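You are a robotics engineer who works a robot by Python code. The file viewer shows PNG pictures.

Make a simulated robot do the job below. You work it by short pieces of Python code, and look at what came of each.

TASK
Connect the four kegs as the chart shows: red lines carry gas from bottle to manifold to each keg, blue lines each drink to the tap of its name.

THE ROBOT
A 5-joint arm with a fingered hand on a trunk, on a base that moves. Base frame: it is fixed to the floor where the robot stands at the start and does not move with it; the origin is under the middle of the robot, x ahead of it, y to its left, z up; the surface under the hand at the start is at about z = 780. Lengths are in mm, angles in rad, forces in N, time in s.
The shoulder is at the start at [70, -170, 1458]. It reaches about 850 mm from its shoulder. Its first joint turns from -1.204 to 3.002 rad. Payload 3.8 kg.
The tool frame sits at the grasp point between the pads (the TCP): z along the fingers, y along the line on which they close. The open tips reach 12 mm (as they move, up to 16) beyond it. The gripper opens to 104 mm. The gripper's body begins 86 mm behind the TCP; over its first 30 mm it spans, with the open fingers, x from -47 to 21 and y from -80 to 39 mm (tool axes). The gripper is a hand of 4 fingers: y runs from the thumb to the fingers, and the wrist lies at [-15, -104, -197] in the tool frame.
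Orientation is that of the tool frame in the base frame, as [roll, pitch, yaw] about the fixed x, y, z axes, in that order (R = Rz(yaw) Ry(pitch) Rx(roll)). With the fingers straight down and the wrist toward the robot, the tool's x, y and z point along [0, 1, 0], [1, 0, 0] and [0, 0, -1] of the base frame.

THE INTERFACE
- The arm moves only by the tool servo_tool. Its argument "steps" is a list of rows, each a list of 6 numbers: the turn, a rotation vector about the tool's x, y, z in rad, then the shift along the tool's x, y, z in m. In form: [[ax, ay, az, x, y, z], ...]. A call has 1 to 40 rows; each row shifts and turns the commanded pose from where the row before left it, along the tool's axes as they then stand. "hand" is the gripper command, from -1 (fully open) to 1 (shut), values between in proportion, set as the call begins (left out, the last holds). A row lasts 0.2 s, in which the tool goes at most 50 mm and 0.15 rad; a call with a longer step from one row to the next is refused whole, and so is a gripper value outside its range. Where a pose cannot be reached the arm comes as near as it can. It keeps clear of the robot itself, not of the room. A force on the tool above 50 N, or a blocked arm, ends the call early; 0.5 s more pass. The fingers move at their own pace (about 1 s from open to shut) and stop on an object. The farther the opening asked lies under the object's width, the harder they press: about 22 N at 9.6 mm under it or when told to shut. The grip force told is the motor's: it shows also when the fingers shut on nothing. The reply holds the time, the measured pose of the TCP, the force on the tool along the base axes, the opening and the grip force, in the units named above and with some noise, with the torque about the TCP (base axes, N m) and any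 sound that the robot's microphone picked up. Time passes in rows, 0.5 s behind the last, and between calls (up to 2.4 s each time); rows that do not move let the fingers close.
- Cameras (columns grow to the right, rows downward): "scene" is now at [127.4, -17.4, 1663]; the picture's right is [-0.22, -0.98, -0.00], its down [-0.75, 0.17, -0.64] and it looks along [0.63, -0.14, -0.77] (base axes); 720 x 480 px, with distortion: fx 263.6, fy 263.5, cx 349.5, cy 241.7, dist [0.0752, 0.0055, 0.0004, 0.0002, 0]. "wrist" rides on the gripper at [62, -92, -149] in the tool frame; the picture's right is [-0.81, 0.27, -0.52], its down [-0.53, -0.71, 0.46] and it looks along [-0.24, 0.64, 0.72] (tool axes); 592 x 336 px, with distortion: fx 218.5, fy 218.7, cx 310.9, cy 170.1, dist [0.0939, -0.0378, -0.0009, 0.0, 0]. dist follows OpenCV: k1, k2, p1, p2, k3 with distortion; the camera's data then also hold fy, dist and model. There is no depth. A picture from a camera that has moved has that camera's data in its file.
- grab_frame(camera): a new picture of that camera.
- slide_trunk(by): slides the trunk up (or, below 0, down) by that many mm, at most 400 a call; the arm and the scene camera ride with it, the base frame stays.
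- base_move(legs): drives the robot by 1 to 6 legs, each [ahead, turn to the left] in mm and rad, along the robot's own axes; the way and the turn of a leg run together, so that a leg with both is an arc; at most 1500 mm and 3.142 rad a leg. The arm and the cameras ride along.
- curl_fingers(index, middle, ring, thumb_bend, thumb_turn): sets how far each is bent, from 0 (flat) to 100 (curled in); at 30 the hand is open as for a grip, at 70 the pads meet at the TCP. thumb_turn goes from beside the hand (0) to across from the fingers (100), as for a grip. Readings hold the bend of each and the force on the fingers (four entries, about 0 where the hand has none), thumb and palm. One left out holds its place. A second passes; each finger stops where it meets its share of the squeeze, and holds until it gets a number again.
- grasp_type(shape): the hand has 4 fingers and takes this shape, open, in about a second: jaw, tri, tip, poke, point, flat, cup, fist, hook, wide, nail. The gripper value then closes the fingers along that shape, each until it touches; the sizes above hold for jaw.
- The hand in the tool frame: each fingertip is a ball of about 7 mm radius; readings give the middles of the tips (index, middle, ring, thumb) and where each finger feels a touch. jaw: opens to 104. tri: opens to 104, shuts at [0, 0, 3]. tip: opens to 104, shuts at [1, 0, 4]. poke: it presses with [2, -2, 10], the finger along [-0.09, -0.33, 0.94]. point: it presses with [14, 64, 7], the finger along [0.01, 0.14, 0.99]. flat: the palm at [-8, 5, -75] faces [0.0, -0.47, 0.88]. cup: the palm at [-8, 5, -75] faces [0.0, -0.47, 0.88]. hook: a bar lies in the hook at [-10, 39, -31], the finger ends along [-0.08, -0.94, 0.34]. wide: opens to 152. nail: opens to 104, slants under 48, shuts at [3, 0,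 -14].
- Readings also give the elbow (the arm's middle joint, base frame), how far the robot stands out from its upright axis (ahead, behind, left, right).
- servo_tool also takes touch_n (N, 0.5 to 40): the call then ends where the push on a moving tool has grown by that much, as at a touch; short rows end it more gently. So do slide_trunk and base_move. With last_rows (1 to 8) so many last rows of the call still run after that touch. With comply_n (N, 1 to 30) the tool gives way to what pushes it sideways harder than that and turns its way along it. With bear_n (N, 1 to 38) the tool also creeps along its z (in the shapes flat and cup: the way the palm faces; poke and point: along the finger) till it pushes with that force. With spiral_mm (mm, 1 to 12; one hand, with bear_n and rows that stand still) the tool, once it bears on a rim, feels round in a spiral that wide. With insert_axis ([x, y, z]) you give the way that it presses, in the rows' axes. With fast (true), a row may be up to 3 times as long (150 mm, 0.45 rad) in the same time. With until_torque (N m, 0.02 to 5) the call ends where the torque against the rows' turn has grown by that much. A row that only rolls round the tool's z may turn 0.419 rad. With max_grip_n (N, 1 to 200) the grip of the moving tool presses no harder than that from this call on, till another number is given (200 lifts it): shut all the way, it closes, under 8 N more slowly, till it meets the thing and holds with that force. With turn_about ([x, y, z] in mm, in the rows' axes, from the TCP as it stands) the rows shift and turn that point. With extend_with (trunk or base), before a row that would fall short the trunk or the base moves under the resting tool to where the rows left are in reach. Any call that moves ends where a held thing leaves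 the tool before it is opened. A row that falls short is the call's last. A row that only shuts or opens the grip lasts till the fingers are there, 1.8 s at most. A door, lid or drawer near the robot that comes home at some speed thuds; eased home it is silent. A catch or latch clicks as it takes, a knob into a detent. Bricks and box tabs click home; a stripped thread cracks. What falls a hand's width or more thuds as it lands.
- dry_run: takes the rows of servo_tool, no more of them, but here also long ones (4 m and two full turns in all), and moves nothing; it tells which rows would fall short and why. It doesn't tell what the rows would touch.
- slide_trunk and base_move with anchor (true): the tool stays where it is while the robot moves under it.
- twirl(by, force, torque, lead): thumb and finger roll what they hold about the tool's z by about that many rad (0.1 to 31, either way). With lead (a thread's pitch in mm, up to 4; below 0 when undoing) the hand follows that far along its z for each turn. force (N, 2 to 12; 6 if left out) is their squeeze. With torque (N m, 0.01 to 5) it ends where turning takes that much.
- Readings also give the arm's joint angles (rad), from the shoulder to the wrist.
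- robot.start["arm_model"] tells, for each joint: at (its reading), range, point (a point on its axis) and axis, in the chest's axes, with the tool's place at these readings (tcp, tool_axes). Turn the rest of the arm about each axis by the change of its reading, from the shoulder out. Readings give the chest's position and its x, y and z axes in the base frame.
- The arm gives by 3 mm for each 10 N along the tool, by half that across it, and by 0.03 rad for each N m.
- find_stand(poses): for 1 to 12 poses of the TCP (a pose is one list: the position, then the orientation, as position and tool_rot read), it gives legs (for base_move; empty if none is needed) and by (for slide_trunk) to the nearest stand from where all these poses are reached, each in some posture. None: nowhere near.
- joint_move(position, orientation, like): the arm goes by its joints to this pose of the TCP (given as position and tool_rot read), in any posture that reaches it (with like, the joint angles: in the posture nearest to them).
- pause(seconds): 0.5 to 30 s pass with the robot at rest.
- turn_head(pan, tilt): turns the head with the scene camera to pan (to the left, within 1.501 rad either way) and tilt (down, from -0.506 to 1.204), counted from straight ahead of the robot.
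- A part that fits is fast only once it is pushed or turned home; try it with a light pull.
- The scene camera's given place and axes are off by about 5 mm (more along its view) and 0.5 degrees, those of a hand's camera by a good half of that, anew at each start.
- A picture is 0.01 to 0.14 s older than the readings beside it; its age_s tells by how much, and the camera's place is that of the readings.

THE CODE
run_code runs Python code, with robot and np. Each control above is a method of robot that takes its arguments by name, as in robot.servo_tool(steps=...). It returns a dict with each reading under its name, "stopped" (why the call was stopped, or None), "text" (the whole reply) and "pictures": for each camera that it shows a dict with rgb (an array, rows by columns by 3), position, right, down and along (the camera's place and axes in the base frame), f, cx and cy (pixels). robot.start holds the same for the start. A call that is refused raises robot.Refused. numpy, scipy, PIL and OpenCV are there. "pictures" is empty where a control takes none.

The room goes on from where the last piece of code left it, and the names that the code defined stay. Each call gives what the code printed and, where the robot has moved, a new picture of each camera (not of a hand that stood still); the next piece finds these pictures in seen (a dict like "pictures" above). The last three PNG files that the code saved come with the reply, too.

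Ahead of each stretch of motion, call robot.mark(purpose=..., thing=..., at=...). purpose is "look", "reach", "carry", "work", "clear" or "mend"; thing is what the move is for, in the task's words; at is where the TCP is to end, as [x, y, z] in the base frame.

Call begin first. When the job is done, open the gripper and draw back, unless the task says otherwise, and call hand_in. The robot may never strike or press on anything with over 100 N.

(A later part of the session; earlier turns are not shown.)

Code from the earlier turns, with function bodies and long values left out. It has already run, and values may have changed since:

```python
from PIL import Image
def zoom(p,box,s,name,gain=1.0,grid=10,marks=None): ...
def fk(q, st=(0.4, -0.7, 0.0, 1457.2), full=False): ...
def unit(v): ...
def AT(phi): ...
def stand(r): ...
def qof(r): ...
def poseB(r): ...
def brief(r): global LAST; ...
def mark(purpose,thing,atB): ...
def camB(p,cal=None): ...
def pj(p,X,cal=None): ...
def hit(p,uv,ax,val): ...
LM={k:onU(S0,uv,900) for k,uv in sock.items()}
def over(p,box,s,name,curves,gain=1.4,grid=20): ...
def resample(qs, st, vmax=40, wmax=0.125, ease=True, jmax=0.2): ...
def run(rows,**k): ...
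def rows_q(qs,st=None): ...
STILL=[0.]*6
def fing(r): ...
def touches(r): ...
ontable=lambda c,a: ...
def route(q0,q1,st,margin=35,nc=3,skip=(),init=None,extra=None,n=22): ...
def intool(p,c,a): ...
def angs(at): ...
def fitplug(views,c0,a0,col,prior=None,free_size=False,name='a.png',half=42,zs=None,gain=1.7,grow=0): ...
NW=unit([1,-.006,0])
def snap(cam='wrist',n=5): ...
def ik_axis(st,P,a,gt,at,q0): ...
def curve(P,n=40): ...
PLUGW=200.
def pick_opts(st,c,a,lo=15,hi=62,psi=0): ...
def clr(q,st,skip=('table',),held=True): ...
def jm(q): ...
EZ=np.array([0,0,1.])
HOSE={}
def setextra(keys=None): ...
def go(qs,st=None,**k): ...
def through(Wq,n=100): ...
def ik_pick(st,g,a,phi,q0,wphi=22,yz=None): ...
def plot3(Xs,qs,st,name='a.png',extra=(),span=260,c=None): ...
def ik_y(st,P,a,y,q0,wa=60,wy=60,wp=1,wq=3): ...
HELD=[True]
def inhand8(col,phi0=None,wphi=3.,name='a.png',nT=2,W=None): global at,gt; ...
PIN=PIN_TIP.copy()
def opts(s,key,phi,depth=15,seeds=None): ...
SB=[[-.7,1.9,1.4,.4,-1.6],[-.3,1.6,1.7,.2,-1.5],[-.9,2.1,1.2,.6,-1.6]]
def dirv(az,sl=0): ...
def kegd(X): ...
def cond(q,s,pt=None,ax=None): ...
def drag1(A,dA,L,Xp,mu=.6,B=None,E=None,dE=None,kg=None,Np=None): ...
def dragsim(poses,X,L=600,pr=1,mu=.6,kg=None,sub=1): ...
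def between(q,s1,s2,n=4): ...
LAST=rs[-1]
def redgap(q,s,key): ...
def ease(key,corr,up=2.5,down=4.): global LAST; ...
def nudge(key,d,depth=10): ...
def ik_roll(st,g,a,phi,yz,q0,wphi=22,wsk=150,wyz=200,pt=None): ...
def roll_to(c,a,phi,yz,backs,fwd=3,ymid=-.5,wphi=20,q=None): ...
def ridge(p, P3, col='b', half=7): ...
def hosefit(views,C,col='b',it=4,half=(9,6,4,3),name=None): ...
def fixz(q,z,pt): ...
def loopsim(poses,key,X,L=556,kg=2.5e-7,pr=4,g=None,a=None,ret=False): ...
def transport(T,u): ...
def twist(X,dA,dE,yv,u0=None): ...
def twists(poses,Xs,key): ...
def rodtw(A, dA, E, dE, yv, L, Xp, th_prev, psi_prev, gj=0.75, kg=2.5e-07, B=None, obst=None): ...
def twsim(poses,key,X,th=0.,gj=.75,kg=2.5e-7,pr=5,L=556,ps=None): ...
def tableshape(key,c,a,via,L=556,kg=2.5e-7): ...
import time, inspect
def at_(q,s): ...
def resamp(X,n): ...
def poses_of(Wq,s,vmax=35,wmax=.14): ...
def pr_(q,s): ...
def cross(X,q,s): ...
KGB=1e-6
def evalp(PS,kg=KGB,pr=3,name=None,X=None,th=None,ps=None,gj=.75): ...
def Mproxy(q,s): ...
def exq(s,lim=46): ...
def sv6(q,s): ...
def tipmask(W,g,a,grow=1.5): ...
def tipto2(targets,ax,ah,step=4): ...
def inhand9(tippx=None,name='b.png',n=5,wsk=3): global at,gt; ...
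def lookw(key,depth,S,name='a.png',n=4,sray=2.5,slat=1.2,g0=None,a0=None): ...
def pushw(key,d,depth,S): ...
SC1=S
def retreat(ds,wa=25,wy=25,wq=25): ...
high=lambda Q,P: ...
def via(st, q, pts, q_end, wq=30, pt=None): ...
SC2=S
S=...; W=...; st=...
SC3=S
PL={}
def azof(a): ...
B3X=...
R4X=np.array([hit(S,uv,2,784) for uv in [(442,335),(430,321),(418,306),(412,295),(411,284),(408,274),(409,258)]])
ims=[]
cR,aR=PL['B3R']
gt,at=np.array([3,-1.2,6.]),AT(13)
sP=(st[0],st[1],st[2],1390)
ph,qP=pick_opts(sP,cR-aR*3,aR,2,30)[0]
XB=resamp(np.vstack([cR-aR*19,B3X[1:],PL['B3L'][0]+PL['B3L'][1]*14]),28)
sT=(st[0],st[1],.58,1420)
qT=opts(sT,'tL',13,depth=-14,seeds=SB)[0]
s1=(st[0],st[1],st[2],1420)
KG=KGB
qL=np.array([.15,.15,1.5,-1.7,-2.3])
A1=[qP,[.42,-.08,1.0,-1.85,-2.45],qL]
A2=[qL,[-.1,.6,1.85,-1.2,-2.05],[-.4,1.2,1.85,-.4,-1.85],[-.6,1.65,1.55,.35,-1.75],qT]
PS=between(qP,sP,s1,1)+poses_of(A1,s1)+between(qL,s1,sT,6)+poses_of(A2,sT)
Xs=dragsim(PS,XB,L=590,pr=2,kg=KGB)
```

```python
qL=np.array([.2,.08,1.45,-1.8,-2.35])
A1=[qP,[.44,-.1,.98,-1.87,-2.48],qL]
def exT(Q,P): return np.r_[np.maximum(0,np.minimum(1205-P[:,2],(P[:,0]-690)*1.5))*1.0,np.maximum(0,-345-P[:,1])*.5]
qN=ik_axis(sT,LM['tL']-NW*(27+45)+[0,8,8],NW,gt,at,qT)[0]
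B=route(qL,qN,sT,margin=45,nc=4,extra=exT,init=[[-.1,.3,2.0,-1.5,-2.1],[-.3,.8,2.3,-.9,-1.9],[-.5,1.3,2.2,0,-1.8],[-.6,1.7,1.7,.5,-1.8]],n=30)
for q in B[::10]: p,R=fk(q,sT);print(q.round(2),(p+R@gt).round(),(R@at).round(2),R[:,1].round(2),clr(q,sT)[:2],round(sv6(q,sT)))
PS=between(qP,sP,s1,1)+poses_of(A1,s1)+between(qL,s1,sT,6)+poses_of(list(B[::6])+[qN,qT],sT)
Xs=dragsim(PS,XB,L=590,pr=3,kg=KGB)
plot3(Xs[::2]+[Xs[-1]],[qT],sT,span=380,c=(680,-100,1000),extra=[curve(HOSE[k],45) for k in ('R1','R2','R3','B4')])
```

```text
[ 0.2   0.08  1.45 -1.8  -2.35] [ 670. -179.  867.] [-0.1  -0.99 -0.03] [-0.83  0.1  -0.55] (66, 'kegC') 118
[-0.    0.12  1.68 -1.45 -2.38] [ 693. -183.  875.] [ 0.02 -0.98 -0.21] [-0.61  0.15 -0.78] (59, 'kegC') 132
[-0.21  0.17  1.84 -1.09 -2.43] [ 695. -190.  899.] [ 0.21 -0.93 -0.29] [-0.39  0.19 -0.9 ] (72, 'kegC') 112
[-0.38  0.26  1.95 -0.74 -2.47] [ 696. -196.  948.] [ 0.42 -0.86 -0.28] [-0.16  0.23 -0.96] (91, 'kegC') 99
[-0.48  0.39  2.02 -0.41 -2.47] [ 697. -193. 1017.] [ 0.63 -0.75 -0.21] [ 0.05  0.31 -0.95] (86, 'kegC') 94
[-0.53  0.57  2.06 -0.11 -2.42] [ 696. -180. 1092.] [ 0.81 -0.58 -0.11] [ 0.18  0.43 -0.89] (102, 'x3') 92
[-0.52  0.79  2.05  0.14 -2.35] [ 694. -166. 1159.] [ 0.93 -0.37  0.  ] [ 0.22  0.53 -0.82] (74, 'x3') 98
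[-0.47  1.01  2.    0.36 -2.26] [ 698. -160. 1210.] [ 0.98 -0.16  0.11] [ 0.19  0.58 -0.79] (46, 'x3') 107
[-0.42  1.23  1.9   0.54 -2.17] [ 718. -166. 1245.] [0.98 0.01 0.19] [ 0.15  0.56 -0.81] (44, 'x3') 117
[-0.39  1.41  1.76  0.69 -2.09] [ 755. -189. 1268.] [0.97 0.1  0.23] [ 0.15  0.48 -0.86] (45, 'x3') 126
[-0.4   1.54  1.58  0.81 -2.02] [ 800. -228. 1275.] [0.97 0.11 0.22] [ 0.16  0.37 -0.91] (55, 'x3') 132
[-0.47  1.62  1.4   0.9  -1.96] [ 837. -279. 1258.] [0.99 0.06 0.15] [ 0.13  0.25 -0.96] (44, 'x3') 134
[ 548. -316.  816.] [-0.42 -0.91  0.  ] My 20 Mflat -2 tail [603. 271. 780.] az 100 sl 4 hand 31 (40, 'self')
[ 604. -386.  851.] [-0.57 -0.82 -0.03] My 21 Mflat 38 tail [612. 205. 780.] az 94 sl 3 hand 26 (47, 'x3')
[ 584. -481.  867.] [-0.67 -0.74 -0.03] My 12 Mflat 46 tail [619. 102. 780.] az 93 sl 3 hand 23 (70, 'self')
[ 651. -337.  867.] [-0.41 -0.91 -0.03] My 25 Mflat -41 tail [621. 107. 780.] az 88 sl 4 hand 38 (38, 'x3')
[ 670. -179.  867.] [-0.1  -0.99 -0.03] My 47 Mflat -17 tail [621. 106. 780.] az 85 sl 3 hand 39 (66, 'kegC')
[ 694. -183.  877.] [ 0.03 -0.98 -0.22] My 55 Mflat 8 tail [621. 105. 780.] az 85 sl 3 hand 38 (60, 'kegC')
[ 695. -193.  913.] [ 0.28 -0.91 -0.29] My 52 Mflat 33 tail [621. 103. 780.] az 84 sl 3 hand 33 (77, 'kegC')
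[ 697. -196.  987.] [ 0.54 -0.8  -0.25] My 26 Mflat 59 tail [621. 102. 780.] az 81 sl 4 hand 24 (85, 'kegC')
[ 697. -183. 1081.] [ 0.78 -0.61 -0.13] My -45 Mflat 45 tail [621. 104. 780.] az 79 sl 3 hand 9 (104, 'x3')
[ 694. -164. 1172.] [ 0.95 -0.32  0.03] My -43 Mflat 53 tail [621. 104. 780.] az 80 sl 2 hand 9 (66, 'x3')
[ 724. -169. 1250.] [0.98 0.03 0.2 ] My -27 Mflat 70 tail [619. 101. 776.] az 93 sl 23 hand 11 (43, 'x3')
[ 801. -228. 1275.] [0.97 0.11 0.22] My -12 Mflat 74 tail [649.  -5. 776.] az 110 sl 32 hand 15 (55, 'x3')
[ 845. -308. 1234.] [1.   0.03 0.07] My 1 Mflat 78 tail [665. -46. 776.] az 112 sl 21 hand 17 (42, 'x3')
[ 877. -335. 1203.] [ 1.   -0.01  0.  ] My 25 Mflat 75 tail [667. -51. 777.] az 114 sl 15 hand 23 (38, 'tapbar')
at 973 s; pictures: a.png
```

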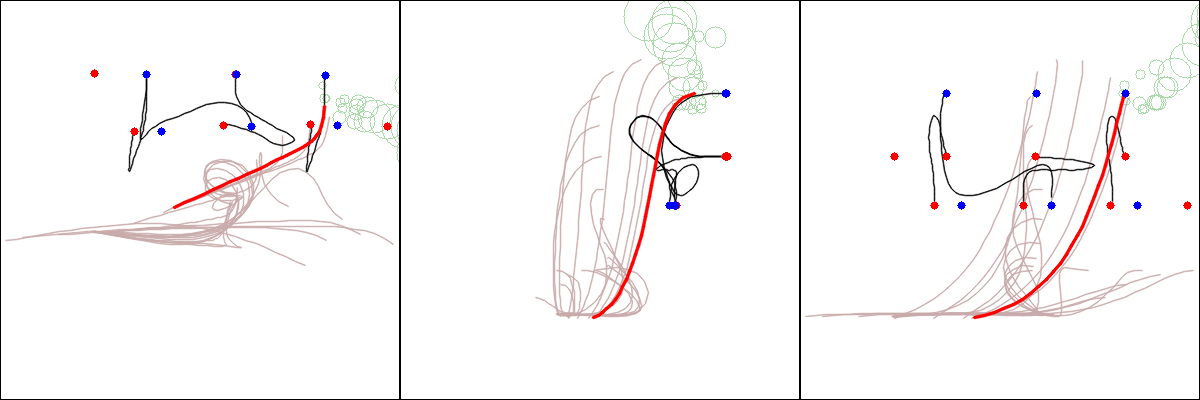

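```python
sT=(st[0],st[1],.45,1390);s1=sP;qT=opts(sT,'tL',13,depth=-14,seeds=SB)[0];print(qT.round(2),opts(sT,'tL',13,seeds=SB)[0].round(2))
qL=np.array([.12,.1,1.75,-1.65,-2.35])
A1=[qP,[.56,-.12,.85,-1.88,-2.5],[.42,-.05,1.25,-1.85,-2.42],qL]
qN=ik_axis(sT,LM['tL']-NW*(27+45)+[0,8,8],NW,gt,at,qT)[0]
def exT(Q,P): return np.r_[np.maximum(0,np.minimum(1205-P[:,2],(P[:,0]-690)*1.5))*1.0,np.maximum(0,-345-P[:,1])*.5,np.maximum(0,P[:,1]+215)*.5]
B=route(qL,qN,sT,margin=40,nc=4,extra=exT,init=[[-.2,.3,2.0,-1.2,-2.3],[-.5,.8,2.1,-.4,-2.3],[-.55,1.4,2.0,.3,-2.1],[-.6,1.9,1.7,.7,-1.8]],n=30)
for q in B[::10]: p,R=fk(q,sT);print(q.round(2),(p+R@gt).round(),(R@at).round(2),R[:,1].round(2),clr(q,sT)[:2],round(sv6(q,sT)))
PS=poses_of(A1,s1)+between(qL,s1,sT,6)+poses_of(list(B[::6])+[qN,qT],sT)
Xs=dragsim(PS,XB,L=590,pr=2,kg=KGB)
plot3(Xs[::2]+[Xs[-1]],[qT],sT,span=380,c=(680,-100,1000),extra=[curve(HOSE[k],45) for k in ('R1','R2','R3','B4')])
```

```text
[-0.79  2.17  1.27  0.83 -1.72] [-0.89  2.3   1.13  0.87 -1.67]
[ 0.12  0.1   1.75 -1.65 -2.35] [ 716. -226.  903.] [-0.15 -0.96 -0.23] [-0.59  0.27 -0.76] (49, 'kegC') 133
[-0.13  0.12  1.89 -1.33 -2.36] [ 687. -243.  885.] [-0.04 -0.95 -0.31] [-0.44  0.29 -0.85] (76, 'self') 118
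[-0.32  0.22  1.94 -0.89 -2.42] [ 690. -263.  904.] [ 0.2  -0.93 -0.31] [-0.22  0.27 -0.94] (89, 'self') 102
[-0.46  0.37  1.94 -0.41 -2.48] [ 697. -271.  956.] [ 0.49 -0.85 -0.21] [ 0.05  0.27 -0.96] (93, 'kegG') 94
[-0.54  0.55  1.89  0.06 -2.51] [ 691. -271. 1019.] [ 0.73 -0.68 -0.05] [ 0.27  0.35 -0.9 ] (87, 'kegG') 91
[-0.56  0.76  1.81  0.48 -2.5 ] [ 675. -275. 1079.] [ 0.89 -0.45  0.12] [ 0.36  0.49 -0.8 ] (87, 'x3') 108
[-0.56  0.97  1.72  0.82 -2.45] [ 664. -291. 1128.] [ 0.95 -0.2   0.23] [ 0.31  0.6  -0.74] (65, 'x3') 132
[-0.54  1.18  1.62  1.06 -2.35] [ 668. -311. 1168.] [0.96 0.03 0.27] [ 0.19  0.63 -0.75] (47, 'x3') 150
[-0.53  1.37  1.54  1.19 -2.23] [ 687. -327. 1200.] [0.96 0.19 0.22] [ 0.08  0.56 -0.82] (40, 'x3') 160
[-0.53  1.55  1.48  1.21 -2.09] [ 719. -334. 1220.] [0.96 0.25 0.12] [ 0.01  0.42 -0.91] (39, 'x3') 158
[-0.56  1.72  1.43  1.14 -1.96] [ 758. -334. 1226.] [0.98 0.21 0.02] [-0.03  0.24 -0.97] (40, 'x3') 145
[-0.62  1.88  1.41  0.98 -1.84] [ 803. -333. 1219.] [ 0.99  0.1  -0.03] [-0.04  0.04 -1.  ] (42, 'x3') 127
[ 575. -326.  801.] [-0.44 -0.9  -0.01] My 14 Mflat 11 tail [603. 272. 780.] az 100 sl 4 hand 28 (42, 'self')
[ 626. -349.  834.] [-0.5  -0.87 -0.03] My 21 Mflat 34 tail [608. 247. 780.] az 97 sl 3 hand 26 (22, 'x3')
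[ 655. -386.  860.] [-0.57 -0.81 -0.1 ] My 21 Mflat 46 tail [613. 198. 780.] az 97 sl 3 hand 25 (21, 'x3')
[ 652. -437.  880.] [-0.62 -0.77 -0.17] My 16 Mflat 54 tail [622. 139. 780.] az 99 sl 3 hand 23 (60, 'self')
[ 634. -488.  903.] [-0.6  -0.77 -0.23] My 9 Mflat 59 tail [630.  82. 780.] az 97 sl 3 hand 21 (73, 'self')
[ 676. -405.  903.] [-0.46 -0.86 -0.23] My 42 Mflat 9 tail [630.  84. 780.] az 97 sl 4 hand 34 (73, 'self')
[ 703. -317.  903.] [-0.31 -0.92 -0.23] My 44 Mflat -7 tail [631.  84. 780.] az 95 sl 3 hand 37 (51, 'kegG')
[ 716. -226.  903.] [-0.15 -0.96 -0.23] My 33 Mflat 20 tail [632.  84. 780.] az 92 sl 3 hand 31 (49, 'kegC')
[ 686. -245.  885.] [-0.01 -0.95 -0.32] My 35 Mflat 10 tail [633.  83. 780.] az 89 sl 3 hand 33 (77, 'self')
[ 689. -262.  901.] [ 0.18 -0.93 -0.32] My 44 Mflat 15 tail [633.  82. 780.] az 86 sl 3 hand 34 (87, 'self')
[ 695. -270.  932.] [ 0.38 -0.89 -0.26] My 45 Mflat 33 tail [634.  82. 780.] az 84 sl 3 hand 32 (96, 'kegG')
[ 697. -271.  971.] [ 0.56 -0.81 -0.17] My 30 Mflat 49 tail [634.  82. 780.] az 82 sl 4 hand 26 (89, 'kegG')
[ 692. -271. 1013.] [ 0.71 -0.7  -0.06] My -46 Mflat 31 tail [634.  84. 780.] az 80 sl 4 hand 10 (86, 'kegG')
[ 682. -272. 1056.] [ 0.84 -0.54  0.06] My -41 Mflat 38 tail [634.  85. 780.] az 82 sl 4 hand 11 (92, 'x3')
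[ 670. -280. 1099.] [ 0.92 -0.35  0.17] My -36 Mflat 47 tail [633.  85. 780.] az 85 sl 3 hand 11 (81, 'x3')
[ 664. -299. 1144.] [ 0.96 -0.11  0.26] My -26 Mflat 64 tail [632.  84. 779.] az 85 sl 4 hand 12 (57, 'x3')
[ 680. -323. 1191.] [0.96 0.15 0.25] My -23 Mflat 72 tail [627.  12. 778.] az 87 sl 10 hand 12 (41, 'x3')
[ 724. -334. 1223.] [0.96 0.25 0.11] My -12 Mflat 82 tail [628. -46. 777.] az 94 sl 18 hand 14 (39, 'x3')
[ 775. -334. 1225.] [ 0.98  0.18 -0.01] My 6 Mflat 85 tail [630. -60. 777.] az 103 sl 20 hand 18 (41, 'x3')
[ 828. -331. 1214.] [ 1.    0.03 -0.02] My 21 Mflat 78 tail [631. -64. 777.] az 112 sl 16 hand 22 (43, 'x3')
[ 877. -335. 1203.] [ 1.   -0.01 -0.  ] My 40 Mflat 67 tail [633. -69. 777.] az 121 sl 15 hand 27 (38, 'tapbar')
at 973 s; pictures: a.png
```

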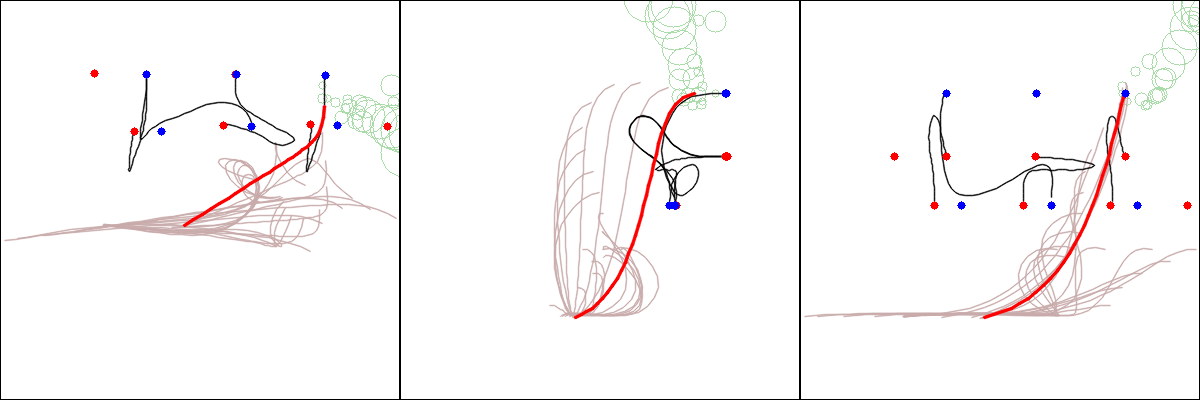

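```python
st=stand(LAST);sP=(st[0],st[1],st[2],1390);ph,qP=pick_opts(sP,cR-aR*3,aR,2,30)[0]
qs=resample(through([qof(LAST),qP]),st,vmax=30,wmax=.1);print([clr(q,st)[:2] for q in qs],[clr(qP,(st[0],st[1],st[2],z))[:2] for z in (1460,1430,1400)])
mark('reach','a blue line for LAGER',cR+EZ*18)
r=go(qs)
def hover(c,a,col,dz=18):
    W=snap(n=3);P,R=W['pose'];c2,a2=fitplug([W],c,a,col,ontable,half=40,name=None,grow=-1);print('   seen',c2.round(1),azof(a2),(P+R@PIN-c2).round(1),angs(R.T@a2),round(fitplug.cost,1))
    assert np.linalg.norm((P+R@PIN-c)[:2])<14
    brief(robot.slide_trunk(by=-float((P+R@PIN)[2]-788-dz)))
    W=snap(n=3);P,R=W['pose'];c2,a2=fitplug([W],c,a,col,lambda cc,aa:ontable(cc,aa)+[(aa-a)@np.cross(EZ,a)*12],half=34,name='b.png',grow=-1);a2=unit(a2*[1,1,0])
    print('   plug',c2.round(1),azof(a2),'pinch-target',(P+R@PIN-c2+a2*3).round(1),angs(R.T@a2),R[:,1].round(3),round(fitplug.cost,1));hover.W=W;return c2,a2
c2,a2=hover(cR,aR,'b')
```

```text
[(46, 'self'), (45, 'self'), (43, 'x3'), (38, 'x3'), (36, 'x3'), (36, 'x3'), (35, 'x3')] [(40, 'self'), (40, 'self'), (40, 'self')]
t=975.0 stop=None P=[ 549.6 -310.1  883.8] F=[ 0.3 -0.1  0.4] T=[-0.01  0.02  0.01] w=36.1 gf=0.1 q=[ 0.517 -0.159  0.653 -1.855 -2.557] st=[ 166.284 -197.731   -0.053 1484.1  ]
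    ["joints allow a turn about the tool's z of: [0.0, 0.0]"]
   seen [ 548.3 -324.   788. ] -114.2 [ 1.6  9.7 92.7] phi 13.1 skew -0.6 3.8
t=976.5 stop=None P=[ 549.2 -311.1  809.9] F=[-0.8 -0.   0.3] T=[ 0.01  0.01 -0.01] w=36.1 gf=0.2 q=[ 0.511 -0.159  0.665 -1.862 -2.557] st=[ 168.242 -197.279   -0.053 1408.6  ]
   plug [ 547.6 -321.9  788. ] -112.4 pinch-target [ 0.4  6.1 19.4] phi 13.2 skew -2.4 [-0.908  0.419  0.013] 2.6
at 976 s; pictures: scene, wrist, b.png
```

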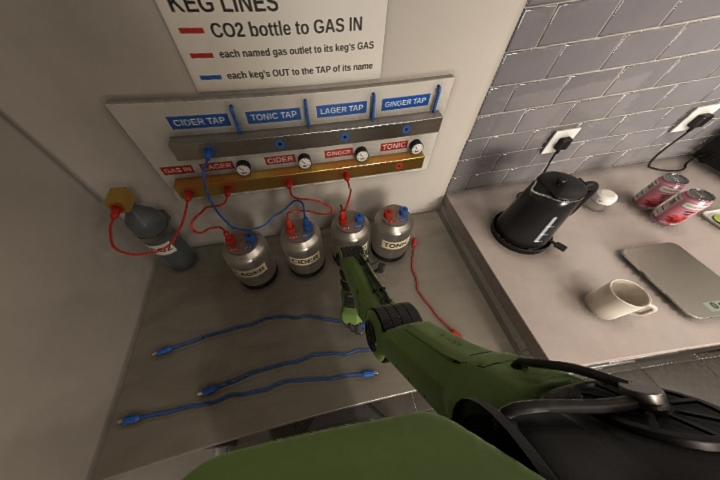

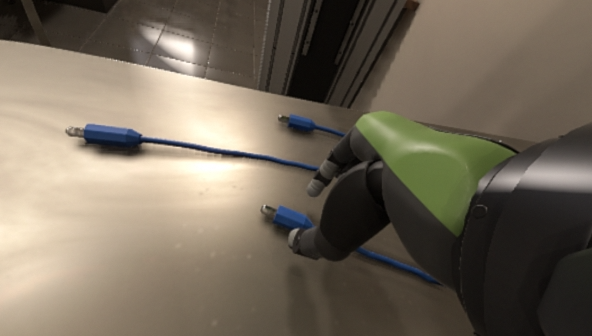

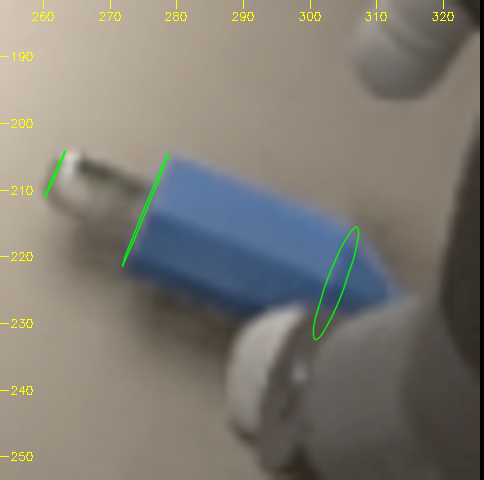

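```python
def setdown(c2,a2,col,phi,back=3,touch=2.5,drop=3):
    st=stand(LAST);P,R=hover.W['pose'];g2=c2-a2*back
    pf,Rf=fk(qof(LAST),st);off=(pf+Rf@PIN)-(P+R@PIN);z0=(P+R@PIN)[2]
    q1=ik_pick(st,np.r_[g2[:2],z0-drop]+off,a2,phi,qof(LAST));print('  ',q1.round(2),angs(fk(q1,st)[1].T@a2),fk(q1,st)[1][:,1].round(3))
    r=run(rows_q(np.linspace(qof(LAST),q1,3)))
    r=robot.slide_trunk(by=-float(z0-drop-783),touch_n=touch);brief(r);P,R=poseB(LAST)
    print('   pinch point',(P+R@PIN).round(1),angs(R.T@a2),'y',R[:,1].round(3));fing(r)
    W=snap(n=3);cc,aa=fitplug([W],c2,a2,col,ontable,half=34,name='a.png',grow=-2);g_,a_=intool(W,cc,aa);print('   plug in tool',g_.round(1),angs(a_),'offset',round((g_[2]-3.3)*a_[0]-(g_[0]-.3)*a_[2],1),touches(r));return g_,a_
a2=unit(a2+aR)
mark('reach','a blue line for LAGER',c2)
g_,a_=setdown(c2,a2,'b',13)
```

```text
[ 0.48 -0.15  0.73 -1.87 -2.61] phi 11.3 skew -0.0 [-0.919  0.395  0.   ]
t=977.3 stop=None P=[ 548.8 -316.4  807.3] F=[-0.1 -1.1 -0.2] T=[ 0.01 -0.01  0.03] w=36.1 gf=0.1 q=[ 0.476 -0.148  0.728 -1.868 -2.613] st=[ 168.354 -197.366   -0.053 1408.5  ]
    ["joints allow a turn about the tool's z of: [0.0, 0.0]"]
t=979.0 stop=the force on the tool changed by as much as was asked; the commanded pose is now the measured one P=[ 551.3 -317.   791.8] F=[0.1 0.5 1.1] T=[-0.03 -0.01 -0.01] w=36.2 gf=0.0 q=[ 0.478 -0.147  0.731 -1.871 -2.611] st=[ 167.51  -197.071   -0.053 1392.2  ]
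    ['touch: [-, -, -, [-6.5, -26.5, 10.6]]', 'stopped: the force on the tool changed by as much as was asked; the commanded pose is now the measured one']
   pinch point [ 551.4 -318.1  788.6] phi 11.2 skew 0.1 y [-0.919  0.393 -0.001]
   tips [[1.4, 23.3, 3.6], [-8.8, -4.1, -48.2], [-25.2, -7.3, -55.4], [0.2, -24.5, 3.1]] forces [0.0, 0.0, 0.0, 0.0, 1.3, 0.1] bend [57.0, 93.0, 95.0, 56.0, 100.0]
   plug in tool [3.1 1.3 5.9] phi 11.1 skew -1.0 offset 2.0 [None, None, None, array([ -6.5, -26.5,  10.6])]
at 979 s; pictures: scene, wrist, a.png
```

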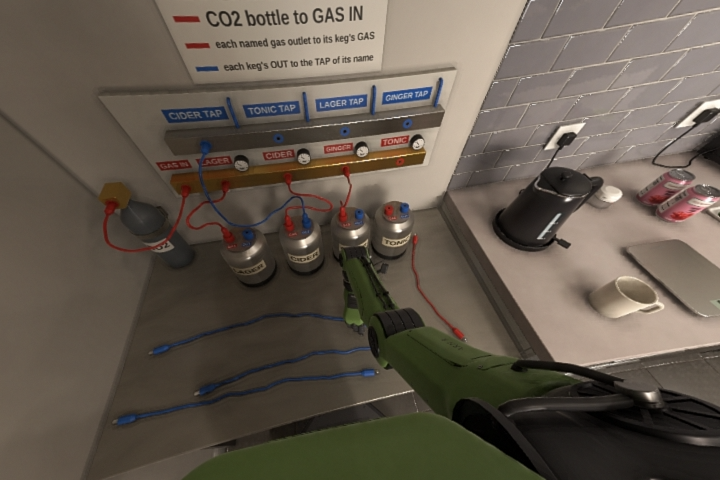

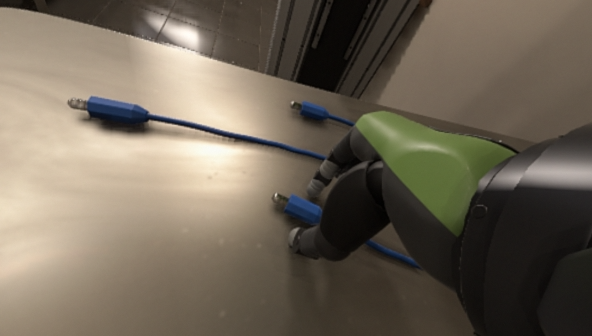

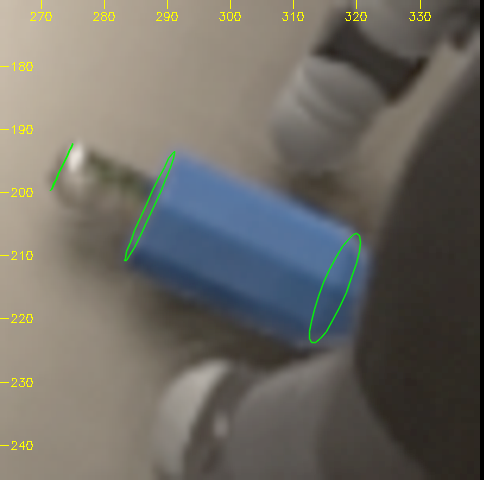

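```python
r=run([STILL]*4,hand=1);fing(r);HELD[0]=True
gt,at=g_,a_
inhand8('b',11.2,2,nT=0)
```

```text
t=981.4 stop=None P=[ 549.1 -316.3  792. ] F=[-0.9 -1.   1.5] T=[-0.04 -0.05  0.05] w=9.2 gf=10.3 q=[ 0.475 -0.147  0.737 -1.874 -2.611] st=[ 167.001 -197.035   -0.053 1392.2  ]
    ['mean force: [0.07, -0.11, 1.26]', 'touch: [[0.5, 6.6, 4.0], -, -, [0.1, -9.5, 4.4]]', "joints allow a turn about the tool's z of: [0.0, 0.0]"]
   tips [[0.5, 11.1, 3.7], [-9.7, -4.1, -57.5], [-25.1, -6.0, -63.9], [-0.4, -14.5, 1.9]] forces [10.0, 0.1, 0.0, 0.0, 11.0, 0.0] bend [66.0, 100.0, 100.0, 65.0, 100.0]
   in hand [ 3.  -1.3  5. ] phi 12.2 skew 0.5 offset 1.1 ym -1.3 cost 13.4 tip px [272.7 197.6] 10.0 [0.5, 11.1, 3.7] [-0.4, -14.5, 1.9]
at 981 s; pictures: scene, wrist, a.png
```

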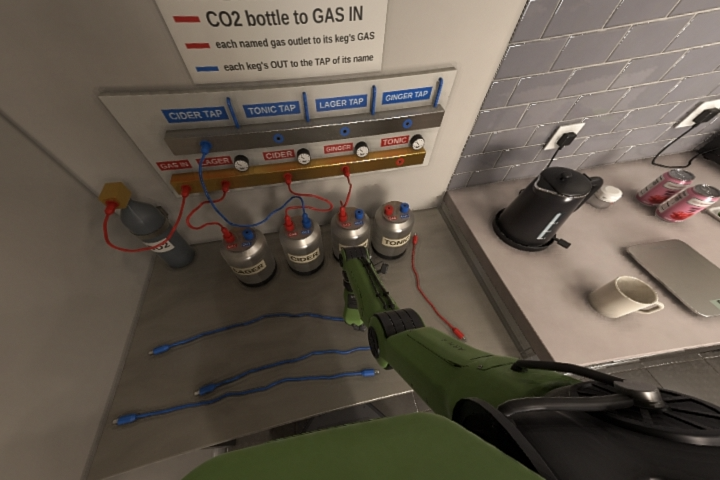

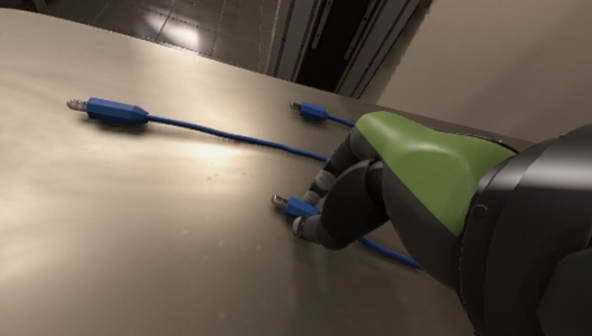

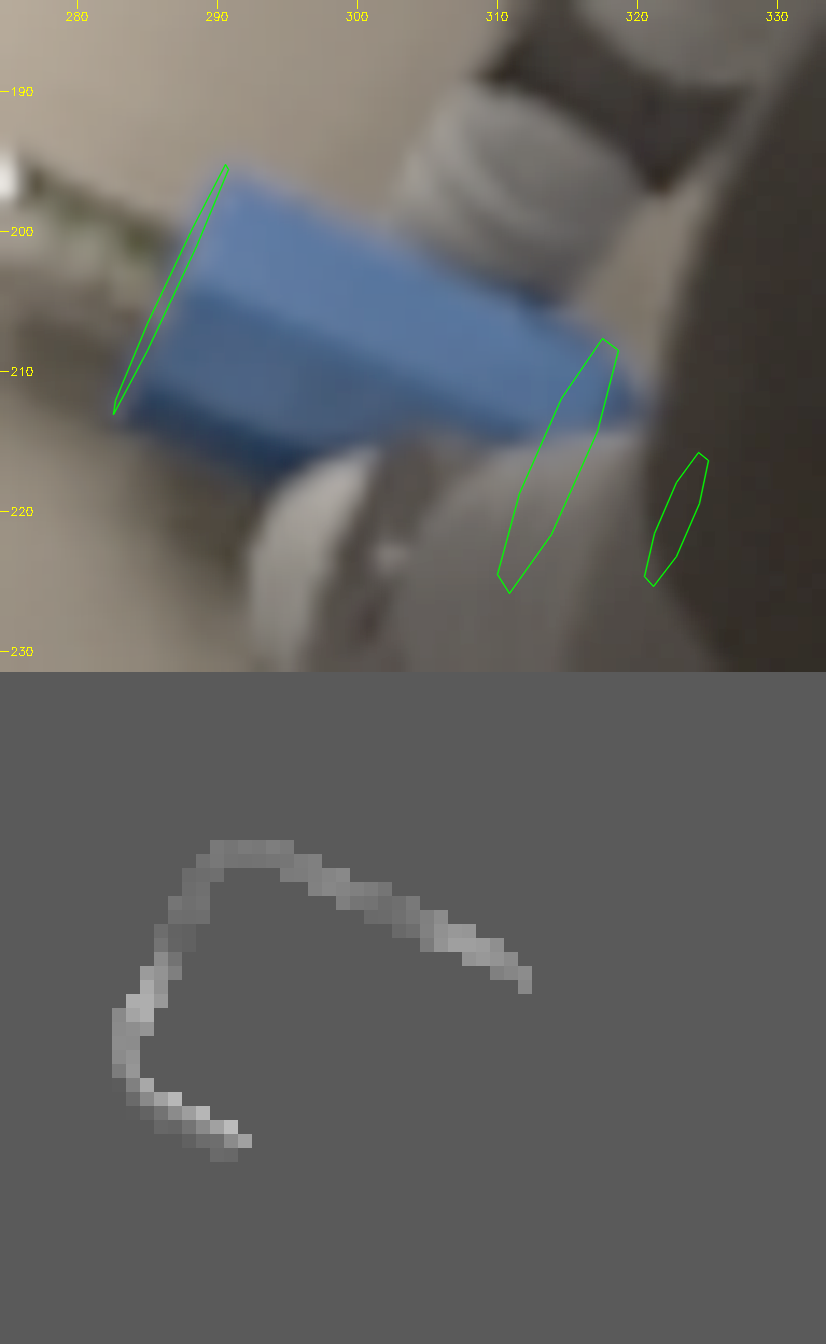

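```python
mark('reach','a blue line for LAGER',poseB(LAST)[0]+EZ*1)
r=run([[0,0,0,0,0,-.0005]]*2,hand=.64);fing(r)
r=run([STILL]*4,hand=1);fing(r)
inhand8('b',11.2,2,nT=0)
```

```text
t=982.9 stop=None P=[ 548.9 -317.6  793.4] F=[-0.1 -0.2  0.1] T=[-0.02  0.03  0.01] w=17.9 gf=0.1 q=[ 0.473 -0.147  0.745 -1.88  -2.613] st=[ 167.2   -197.009   -0.053 1392.1  ]
    ["joints allow a turn about the tool's z of: [0.0, 0.0]"]
   tips [[0.2, 16.2, 3.5], [-8.0, -4.2, -55.1], [-25.0, -6.4, -62.5], [0.1, -17.7, 3.0]] forces [0.0, 0.0, 0.0, 0.2, 0.1, 0.0] bend [62.0, 99.0, 100.0, 62.0, 100.0]
t=984.6 stop=None P=[ 548.9 -317.5  793.3] F=[-0.4 -0.2 -0.2] T=[-0.01 -0.01  0.  ] w=9.3 gf=21.8 q=[ 0.473 -0.147  0.744 -1.88  -2.611] st=[ 167.2   -197.009   -0.053 1392.2  ]
    ['mean force: [0.0, 0.08, 0.06]', 'touch: [[1.2, 7.0, 4.5], -, -, [0.1, -9.0, 2.7]]', "joints allow a turn about the tool's z of: [0.0, 0.0]"]
   tips [[1.1, 10.8, 4.2], [-7.1, -2.7, -56.6], [-25.3, -6.2, -65.1], [0.4, -14.6, 3.6]] forces [21.0, 0.1, 0.1, 0.0, 20.9, 0.0] bend [67.0, 100.0, 100.0, 65.0, 100.0]
   in hand [ 2.8 -1.2  5.3] phi 11.3 skew 0.5 offset 1.4 ym -1.2 cost 12.6 tip px [272.9 197.4] 21.0 [1.1, 10.8, 4.2] [0.4, -14.6, 3.6]
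at 985 s; pictures: scene, wrist, a.png
```

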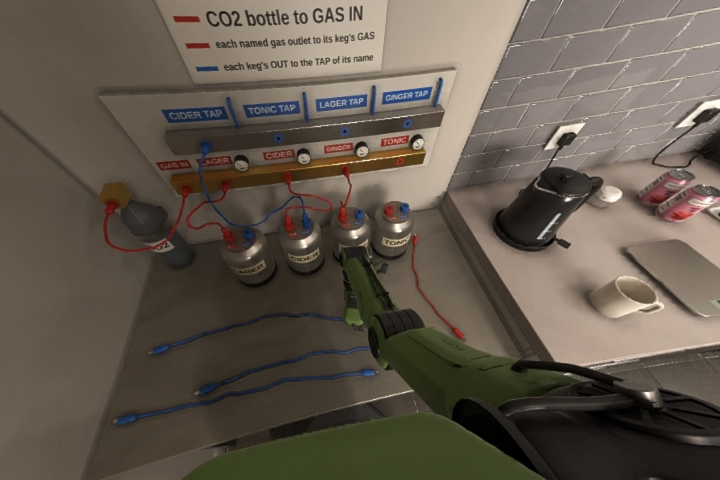

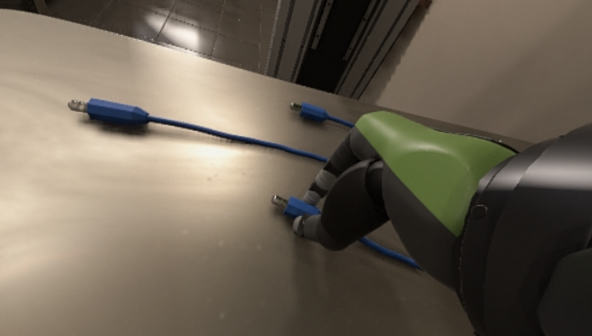

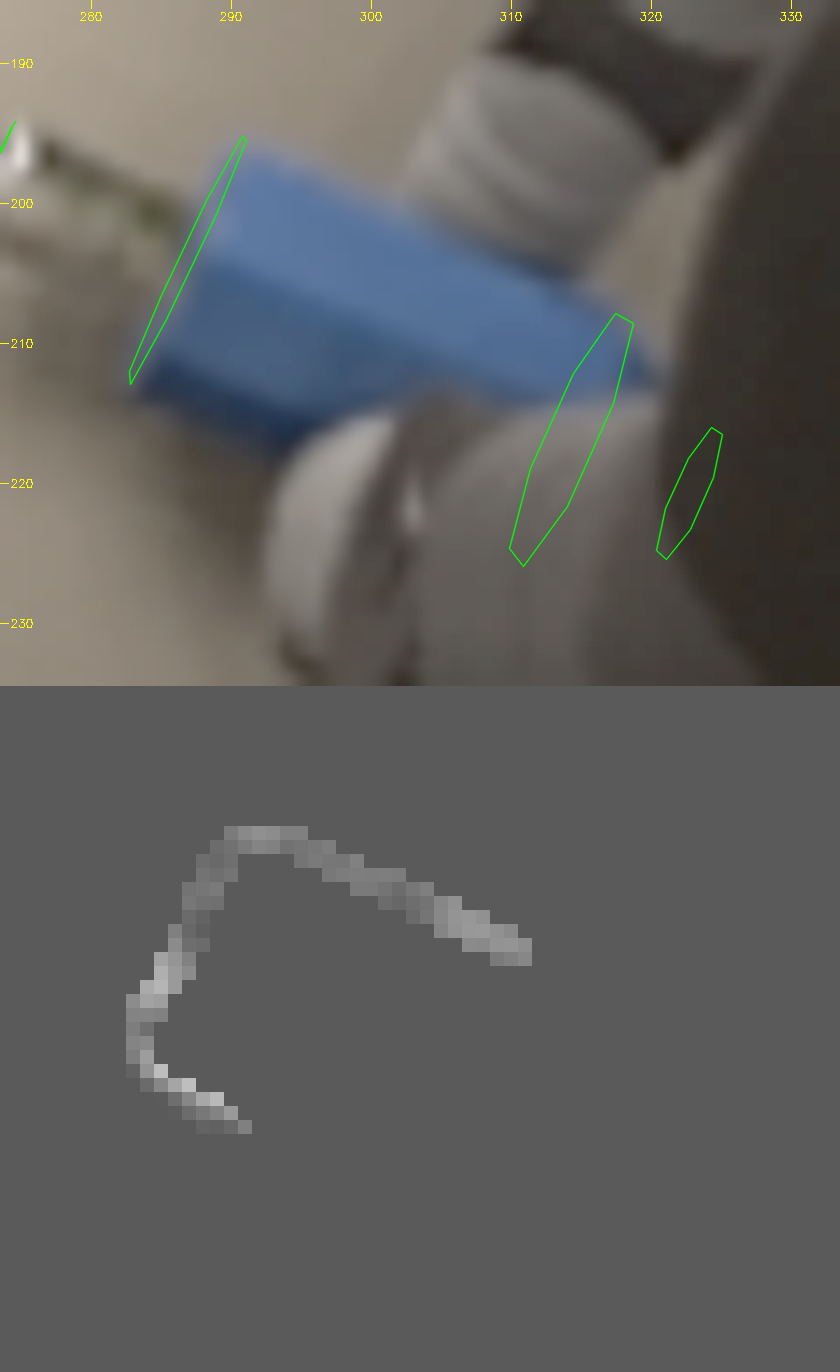

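```python
st=stand(LAST);q0=qof(LAST);s1=st;sT=(st[0],st[1],.47,st[3])
qT=opts(sT,'tL',11.5,depth=-16,seeds=SB)[0];print(qT.round(2),opts(sT,'tL',11.5,seeds=SB)[0].round(2))
qL=np.array([-.03,.1,1.8,-1.5,-2.38])
A1=[q0,[.5,-.12,.9,-1.88,-2.55],[.3,-.04,1.35,-1.8,-2.45],qL]
qN=ik_axis(sT,LM['tL']-NW*(27+40)+[0,22,12],NW,gt,at,qT)[0]
def exT(Q,P): return np.r_[np.maximum(0,np.minimum(1205-P[:,2],(P[:,0]-690)*1.5))*1.0,np.maximum(0,np.minimum(-250-P[:,1],(810-P[:,0])*1.5))*1.,np.maximum(0,P[:,1]+215)*.5]
B=route(qL,qN,sT,margin=40,nc=4,extra=exT,init=[[-.3,.3,2.0,-.9,-2.3],[-.5,.8,2.1,-.1,-2.3],[-.45,1.4,2.0,.5,-2.1],[-.5,1.8,1.7,.8,-1.9]],n=30)
for q in B[::10]: p,R=fk(q,sT);print(q.round(2),(p+R@gt).round(),(R@at).round(2),R[:,1].round(2),clr(q,sT)[:2],round(sv6(q,sT)))
PS=poses_of(A1,s1)+between(qL,s1,sT,6)+poses_of(list(B[::6])+[qN,qT],sT)
Xs=dragsim(PS,XB,L=590,pr=2,kg=KGB)
XR=curve(HOSE['R3'],45);print('hose to red loop',[round(np.linalg.norm(resamp(X,60)[:,None]-XR[None],axis=-1).min()) for X in Xs[-10:]] if False else '')
plot3(Xs[::2]+[Xs[-1]],[qT],sT,span=380,c=(680,-100,1000),extra=[curve(HOSE[k],45) for k in ('R1','R2','R3','B4')])
```

```text
[-0.79  2.12  1.25  0.87 -1.75] [-0.89  2.26  1.11  0.91 -1.7 ]
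[-0.03  0.1   1.8  -1.5  -2.38] [ 685. -226.  874.] [-0.1  -0.97 -0.23] [-0.57  0.24 -0.79] (73, 'self') 128
[-0.2   0.16  1.94 -1.17 -2.39] [ 695. -238.  904.] [ 0.06 -0.95 -0.32] [-0.34  0.27 -0.9 ] (81, 'self') 110
[-0.36  0.26  2.03 -0.84 -2.4 ] [ 696. -250.  943.] [ 0.25 -0.91 -0.33] [-0.14  0.29 -0.95] (92, 'kegC') 98
[-0.47  0.39  2.07 -0.52 -2.4 ] [ 696. -252.  994.] [ 0.46 -0.84 -0.28] [ 0.04  0.33 -0.94] (100, 'kegC') 93
[-0.53  0.56  2.09 -0.22 -2.36] [ 696. -242. 1054.] [ 0.66 -0.72 -0.21] [ 0.17  0.41 -0.9 ] (84, 'x3') 93
[-0.54  0.76  2.08  0.05 -2.3 ] [ 694. -228. 1114.] [ 0.84 -0.54 -0.11] [ 0.22  0.5  -0.84] (70, 'x3') 95
[-0.51  0.97  2.05  0.27 -2.21] [ 693. -215. 1166.] [ 0.94 -0.33 -0.01] [ 0.2   0.56 -0.8 ] (61, 'x3') 102
[-0.47  1.21  2.01  0.44 -2.11] [ 698. -209. 1207.] [ 0.99 -0.13  0.06] [ 0.14  0.55 -0.82] (45, 'x3') 110
[-0.43  1.43  1.94  0.55 -2.01] [ 715. -212. 1235.] [1.  0.  0.1] [ 0.09  0.46 -0.88] (39, 'x3') 116
[-0.43  1.65  1.85  0.62 -1.92] [ 745. -222. 1251.] [0.99 0.06 0.1 ] [ 0.08  0.31 -0.95] (42, 'x3') 118
[-0.47  1.83  1.72  0.66 -1.84] [ 785. -243. 1254.] [0.99 0.06 0.09] [ 0.09  0.14 -0.99] (41, 'x3') 116
[-0.56  1.96  1.57  0.71 -1.79] [ 825. -274. 1241.] [1.   0.02 0.06] [ 0.07 -0.03 -1.  ] (41, 'x3') 112
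[ 576. -330.  801.] [-0.43 -0.9  -0.01] My 14 Mflat 17 tail [604. 269. 780.] az 100 sl 3 hand 28 (42, 'self')
[ 625. -354.  833.] [-0.5  -0.87 -0.04] My 20 Mflat 35 tail [608. 242. 780.] az 96 sl 3 hand 27 (31, 'x3')
[ 629. -395.  843.] [-0.58 -0.81 -0.1 ] My 16 Mflat 44 tail [613. 196. 780.] az 96 sl 3 hand 25 (52, 'self')
[ 618. -441.  855.] [-0.61 -0.78 -0.17] My 11 Mflat 50 tail [618. 146. 780.] az 96 sl 3 hand 23 (62, 'self')
[ 602. -481.  874.] [-0.57 -0.79 -0.23] My 6 Mflat 55 tail [623. 101. 780.] az 94 sl 3 hand 22 (73, 'self')
[ 644. -401.  874.] [-0.43 -0.87 -0.23] My 42 Mflat 0 tail [623. 103. 780.] az 93 sl 4 hand 36 (73, 'self')
[ 672. -316.  874.] [-0.27 -0.93 -0.23] My 36 Mflat -23 tail [624. 104. 780.] az 91 sl 3 hand 39 (73, 'self')
[ 685. -226.  874.] [-0.1  -0.97 -0.23] My 36 Mflat 4 tail [625. 104. 780.] az 89 sl 3 hand 35 (73, 'self')
[ 695. -236.  900.] [ 0.04 -0.95 -0.32] My 46 Mflat 17 tail [625. 103. 780.] az 88 sl 3 hand 35 (80, 'self')
[ 696. -249.  937.] [ 0.22 -0.92 -0.33] My 46 Mflat 36 tail [625. 103. 780.] az 87 sl 3 hand 33 (92, 'kegC')
[ 696. -252.  984.] [ 0.42 -0.86 -0.29] My 26 Mflat 55 tail [626. 103. 780.] az 84 sl 4 hand 26 (99, 'kegC')
[ 696. -245. 1039.] [ 0.62 -0.75 -0.23] My -42 Mflat 46 tail [626. 104. 780.] az 82 sl 4 hand 10 (90, 'x3')
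[ 695. -232. 1097.] [ 0.79 -0.59 -0.14] My -42 Mflat 53 tail [626. 104. 780.] az 83 sl 3 hand 10 (71, 'x3')
[ 693. -218. 1154.] [ 0.92 -0.38 -0.04] My -39 Mflat 60 tail [625. 104. 780.] az 84 sl 3 hand 10 (67, 'x3')
[ 698. -210. 1207.] [ 0.99 -0.14  0.06] My -30 Mflat 71 tail [625. 103. 777.] az 86 sl 12 hand 12 (45, 'x3')
[ 730. -216. 1245.] [0.99 0.05 0.1 ] My -13 Mflat 80 tail [628.  59. 776.] az 96 sl 24 hand 15 (40, 'x3')
[ 789. -245. 1253.] [1.   0.05 0.08] My 7 Mflat 80 tail [640.   6. 776.] az 106 sl 26 hand 20 (41, 'x3')
[ 838. -289. 1232.] [1.   0.01 0.04] My 23 Mflat 76 tail [651. -24. 776.] az 113 sl 21 hand 24 (42, 'x3')
[ 875. -336. 1203.] [ 1.   -0.01 -0.01] My 40 Mflat 69 tail [662. -49. 777.] az 115 sl 16 hand 28 (39, 'tapbar')
hose to red loop
at 985 s; pictures: a.png
```

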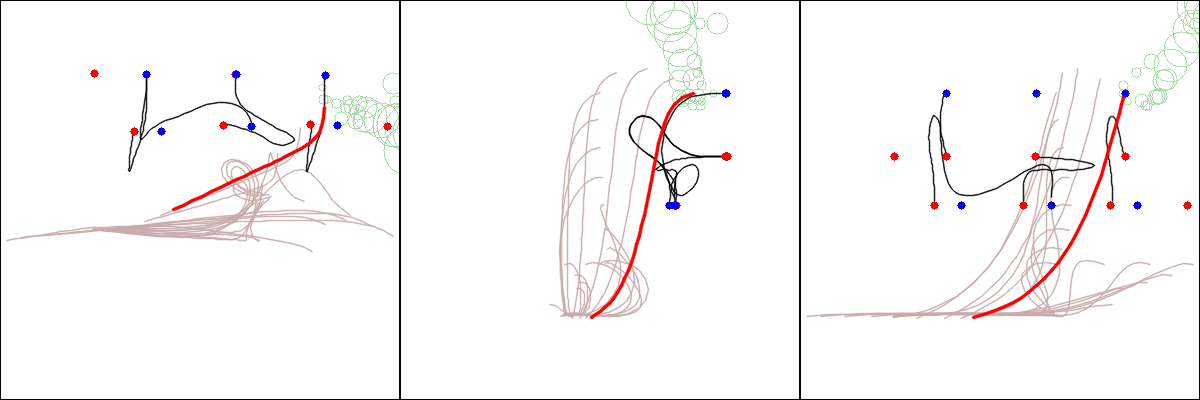

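```python
p,R=fk(q0,st);qu=ik_y(st,p+R@gt+[4,-2,12],R@at,R[:,1],q0,wa=80,wy=80,wq=3)
A1=[q0,qu,[.5,-.11,.95,-1.88,-2.53],[.3,-.03,1.38,-1.8,-2.45],qL]
qs=resample(through(A1),st,vmax=30,wmax=.11);print(qu.round(2),[clr(q,st,())[:2] for q in qs[::2]])
mark('carry','the blue LAGER line to the LAGER tap',fk(qT,sT)[0])
r=go(qs);fing(r)
brief(robot.base_move(legs=[[0,float(.47-stand(LAST)[2])]]));fing(LAST);st=stand(LAST)
brief(robot.turn_head(pan=-.45,tilt=.8))
inhand8('b',11.3,3,nT=0,name='b.png')
S=snap('scene',2);Image.fromarray(zoom(S,(150,120,560,440),3.4,None,1.5,20)).save('a.png')
```

```text
[ 0.47 -0.15  0.79 -1.93 -2.61] [(22, 'table'), (43, 'self'), (27, 'x3'), (40, 'x3'), (59, 'self'), (68, 'self'), (73, 'self')]
t=987.5 stop=None P=[ 600.  -475.7  877.8] F=[ 0.4  0.1 -0.4] T=[-0.01  0.03  0.01] w=9.2 gf=21.5 q=[-0.031  0.099  1.805 -1.501 -2.381] st=[ 167.225 -197.208   -0.053 1392.2  ]
    ['touch: [[0.5, 7.8, 3.6], -, -, [-0.2, -9.2, 2.9]]', "joints allow a turn about the tool's z of: [0.0, 0.0]"]
   tips [[0.6, 10.3, 4.1], [-8.0, -1.8, -57.7], [-26.5, -5.3, -66.7], [0.4, -14.6, 3.6]] forces [20.9, 0.1, 0.1, 0.0, 20.7, 0.0] bend [67.0, 100.0, 100.0, 65.0, 100.0]
t=989.6 stop=None P=[ 680.7 -222.1  878.1] F=[-0.1 -0.5  0. ] T=[-0.03  0.01 -0.02] w=8.8 gf=22.0 q=[-0.031  0.101  1.803 -1.499 -2.379] st=[ 167.164 -197.518    0.473 1392.2  ]
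    ['touch: [[2.2, 6.9, 4.0], -, -, [0.7, -8.5, 2.9]]']
   tips [[2.7, 10.6, 3.7], [-8.0, -1.8, -57.7], [-25.7, -3.9, -66.4], [-0.3, -12.9, 1.9]] forces [20.5, 0.0, 0.0, 0.0, 20.5, 0.1] bend [66.0, 100.0, 100.0, 65.0, 100.0]
t=990.9 stop=None P=[ 680.7 -222.   878. ] F=[ 0.1 -0.7  0. ] T=[ 0.   -0.03 -0.01] w=8.8 gf=21.5 q=[-0.031  0.099  1.803 -1.499 -2.379] st=[ 167.212 -197.109    0.472 1392.2  ]
    ['touch: [[1.1, 7.3, 4.3], -, -, [1.7, -8.0, 3.2]]']
   in hand [ 3.9 -0.6  6.2] phi 9.9 skew 4.9 offset 2.2 ym -0.6 cost 6.9 tip px [273.  194.3] 19.8 [1.0, 10.9, 4.3] [2.7, -13.6, 1.7]
at 991 s; pictures: scene, wrist, b.png, a.png
```

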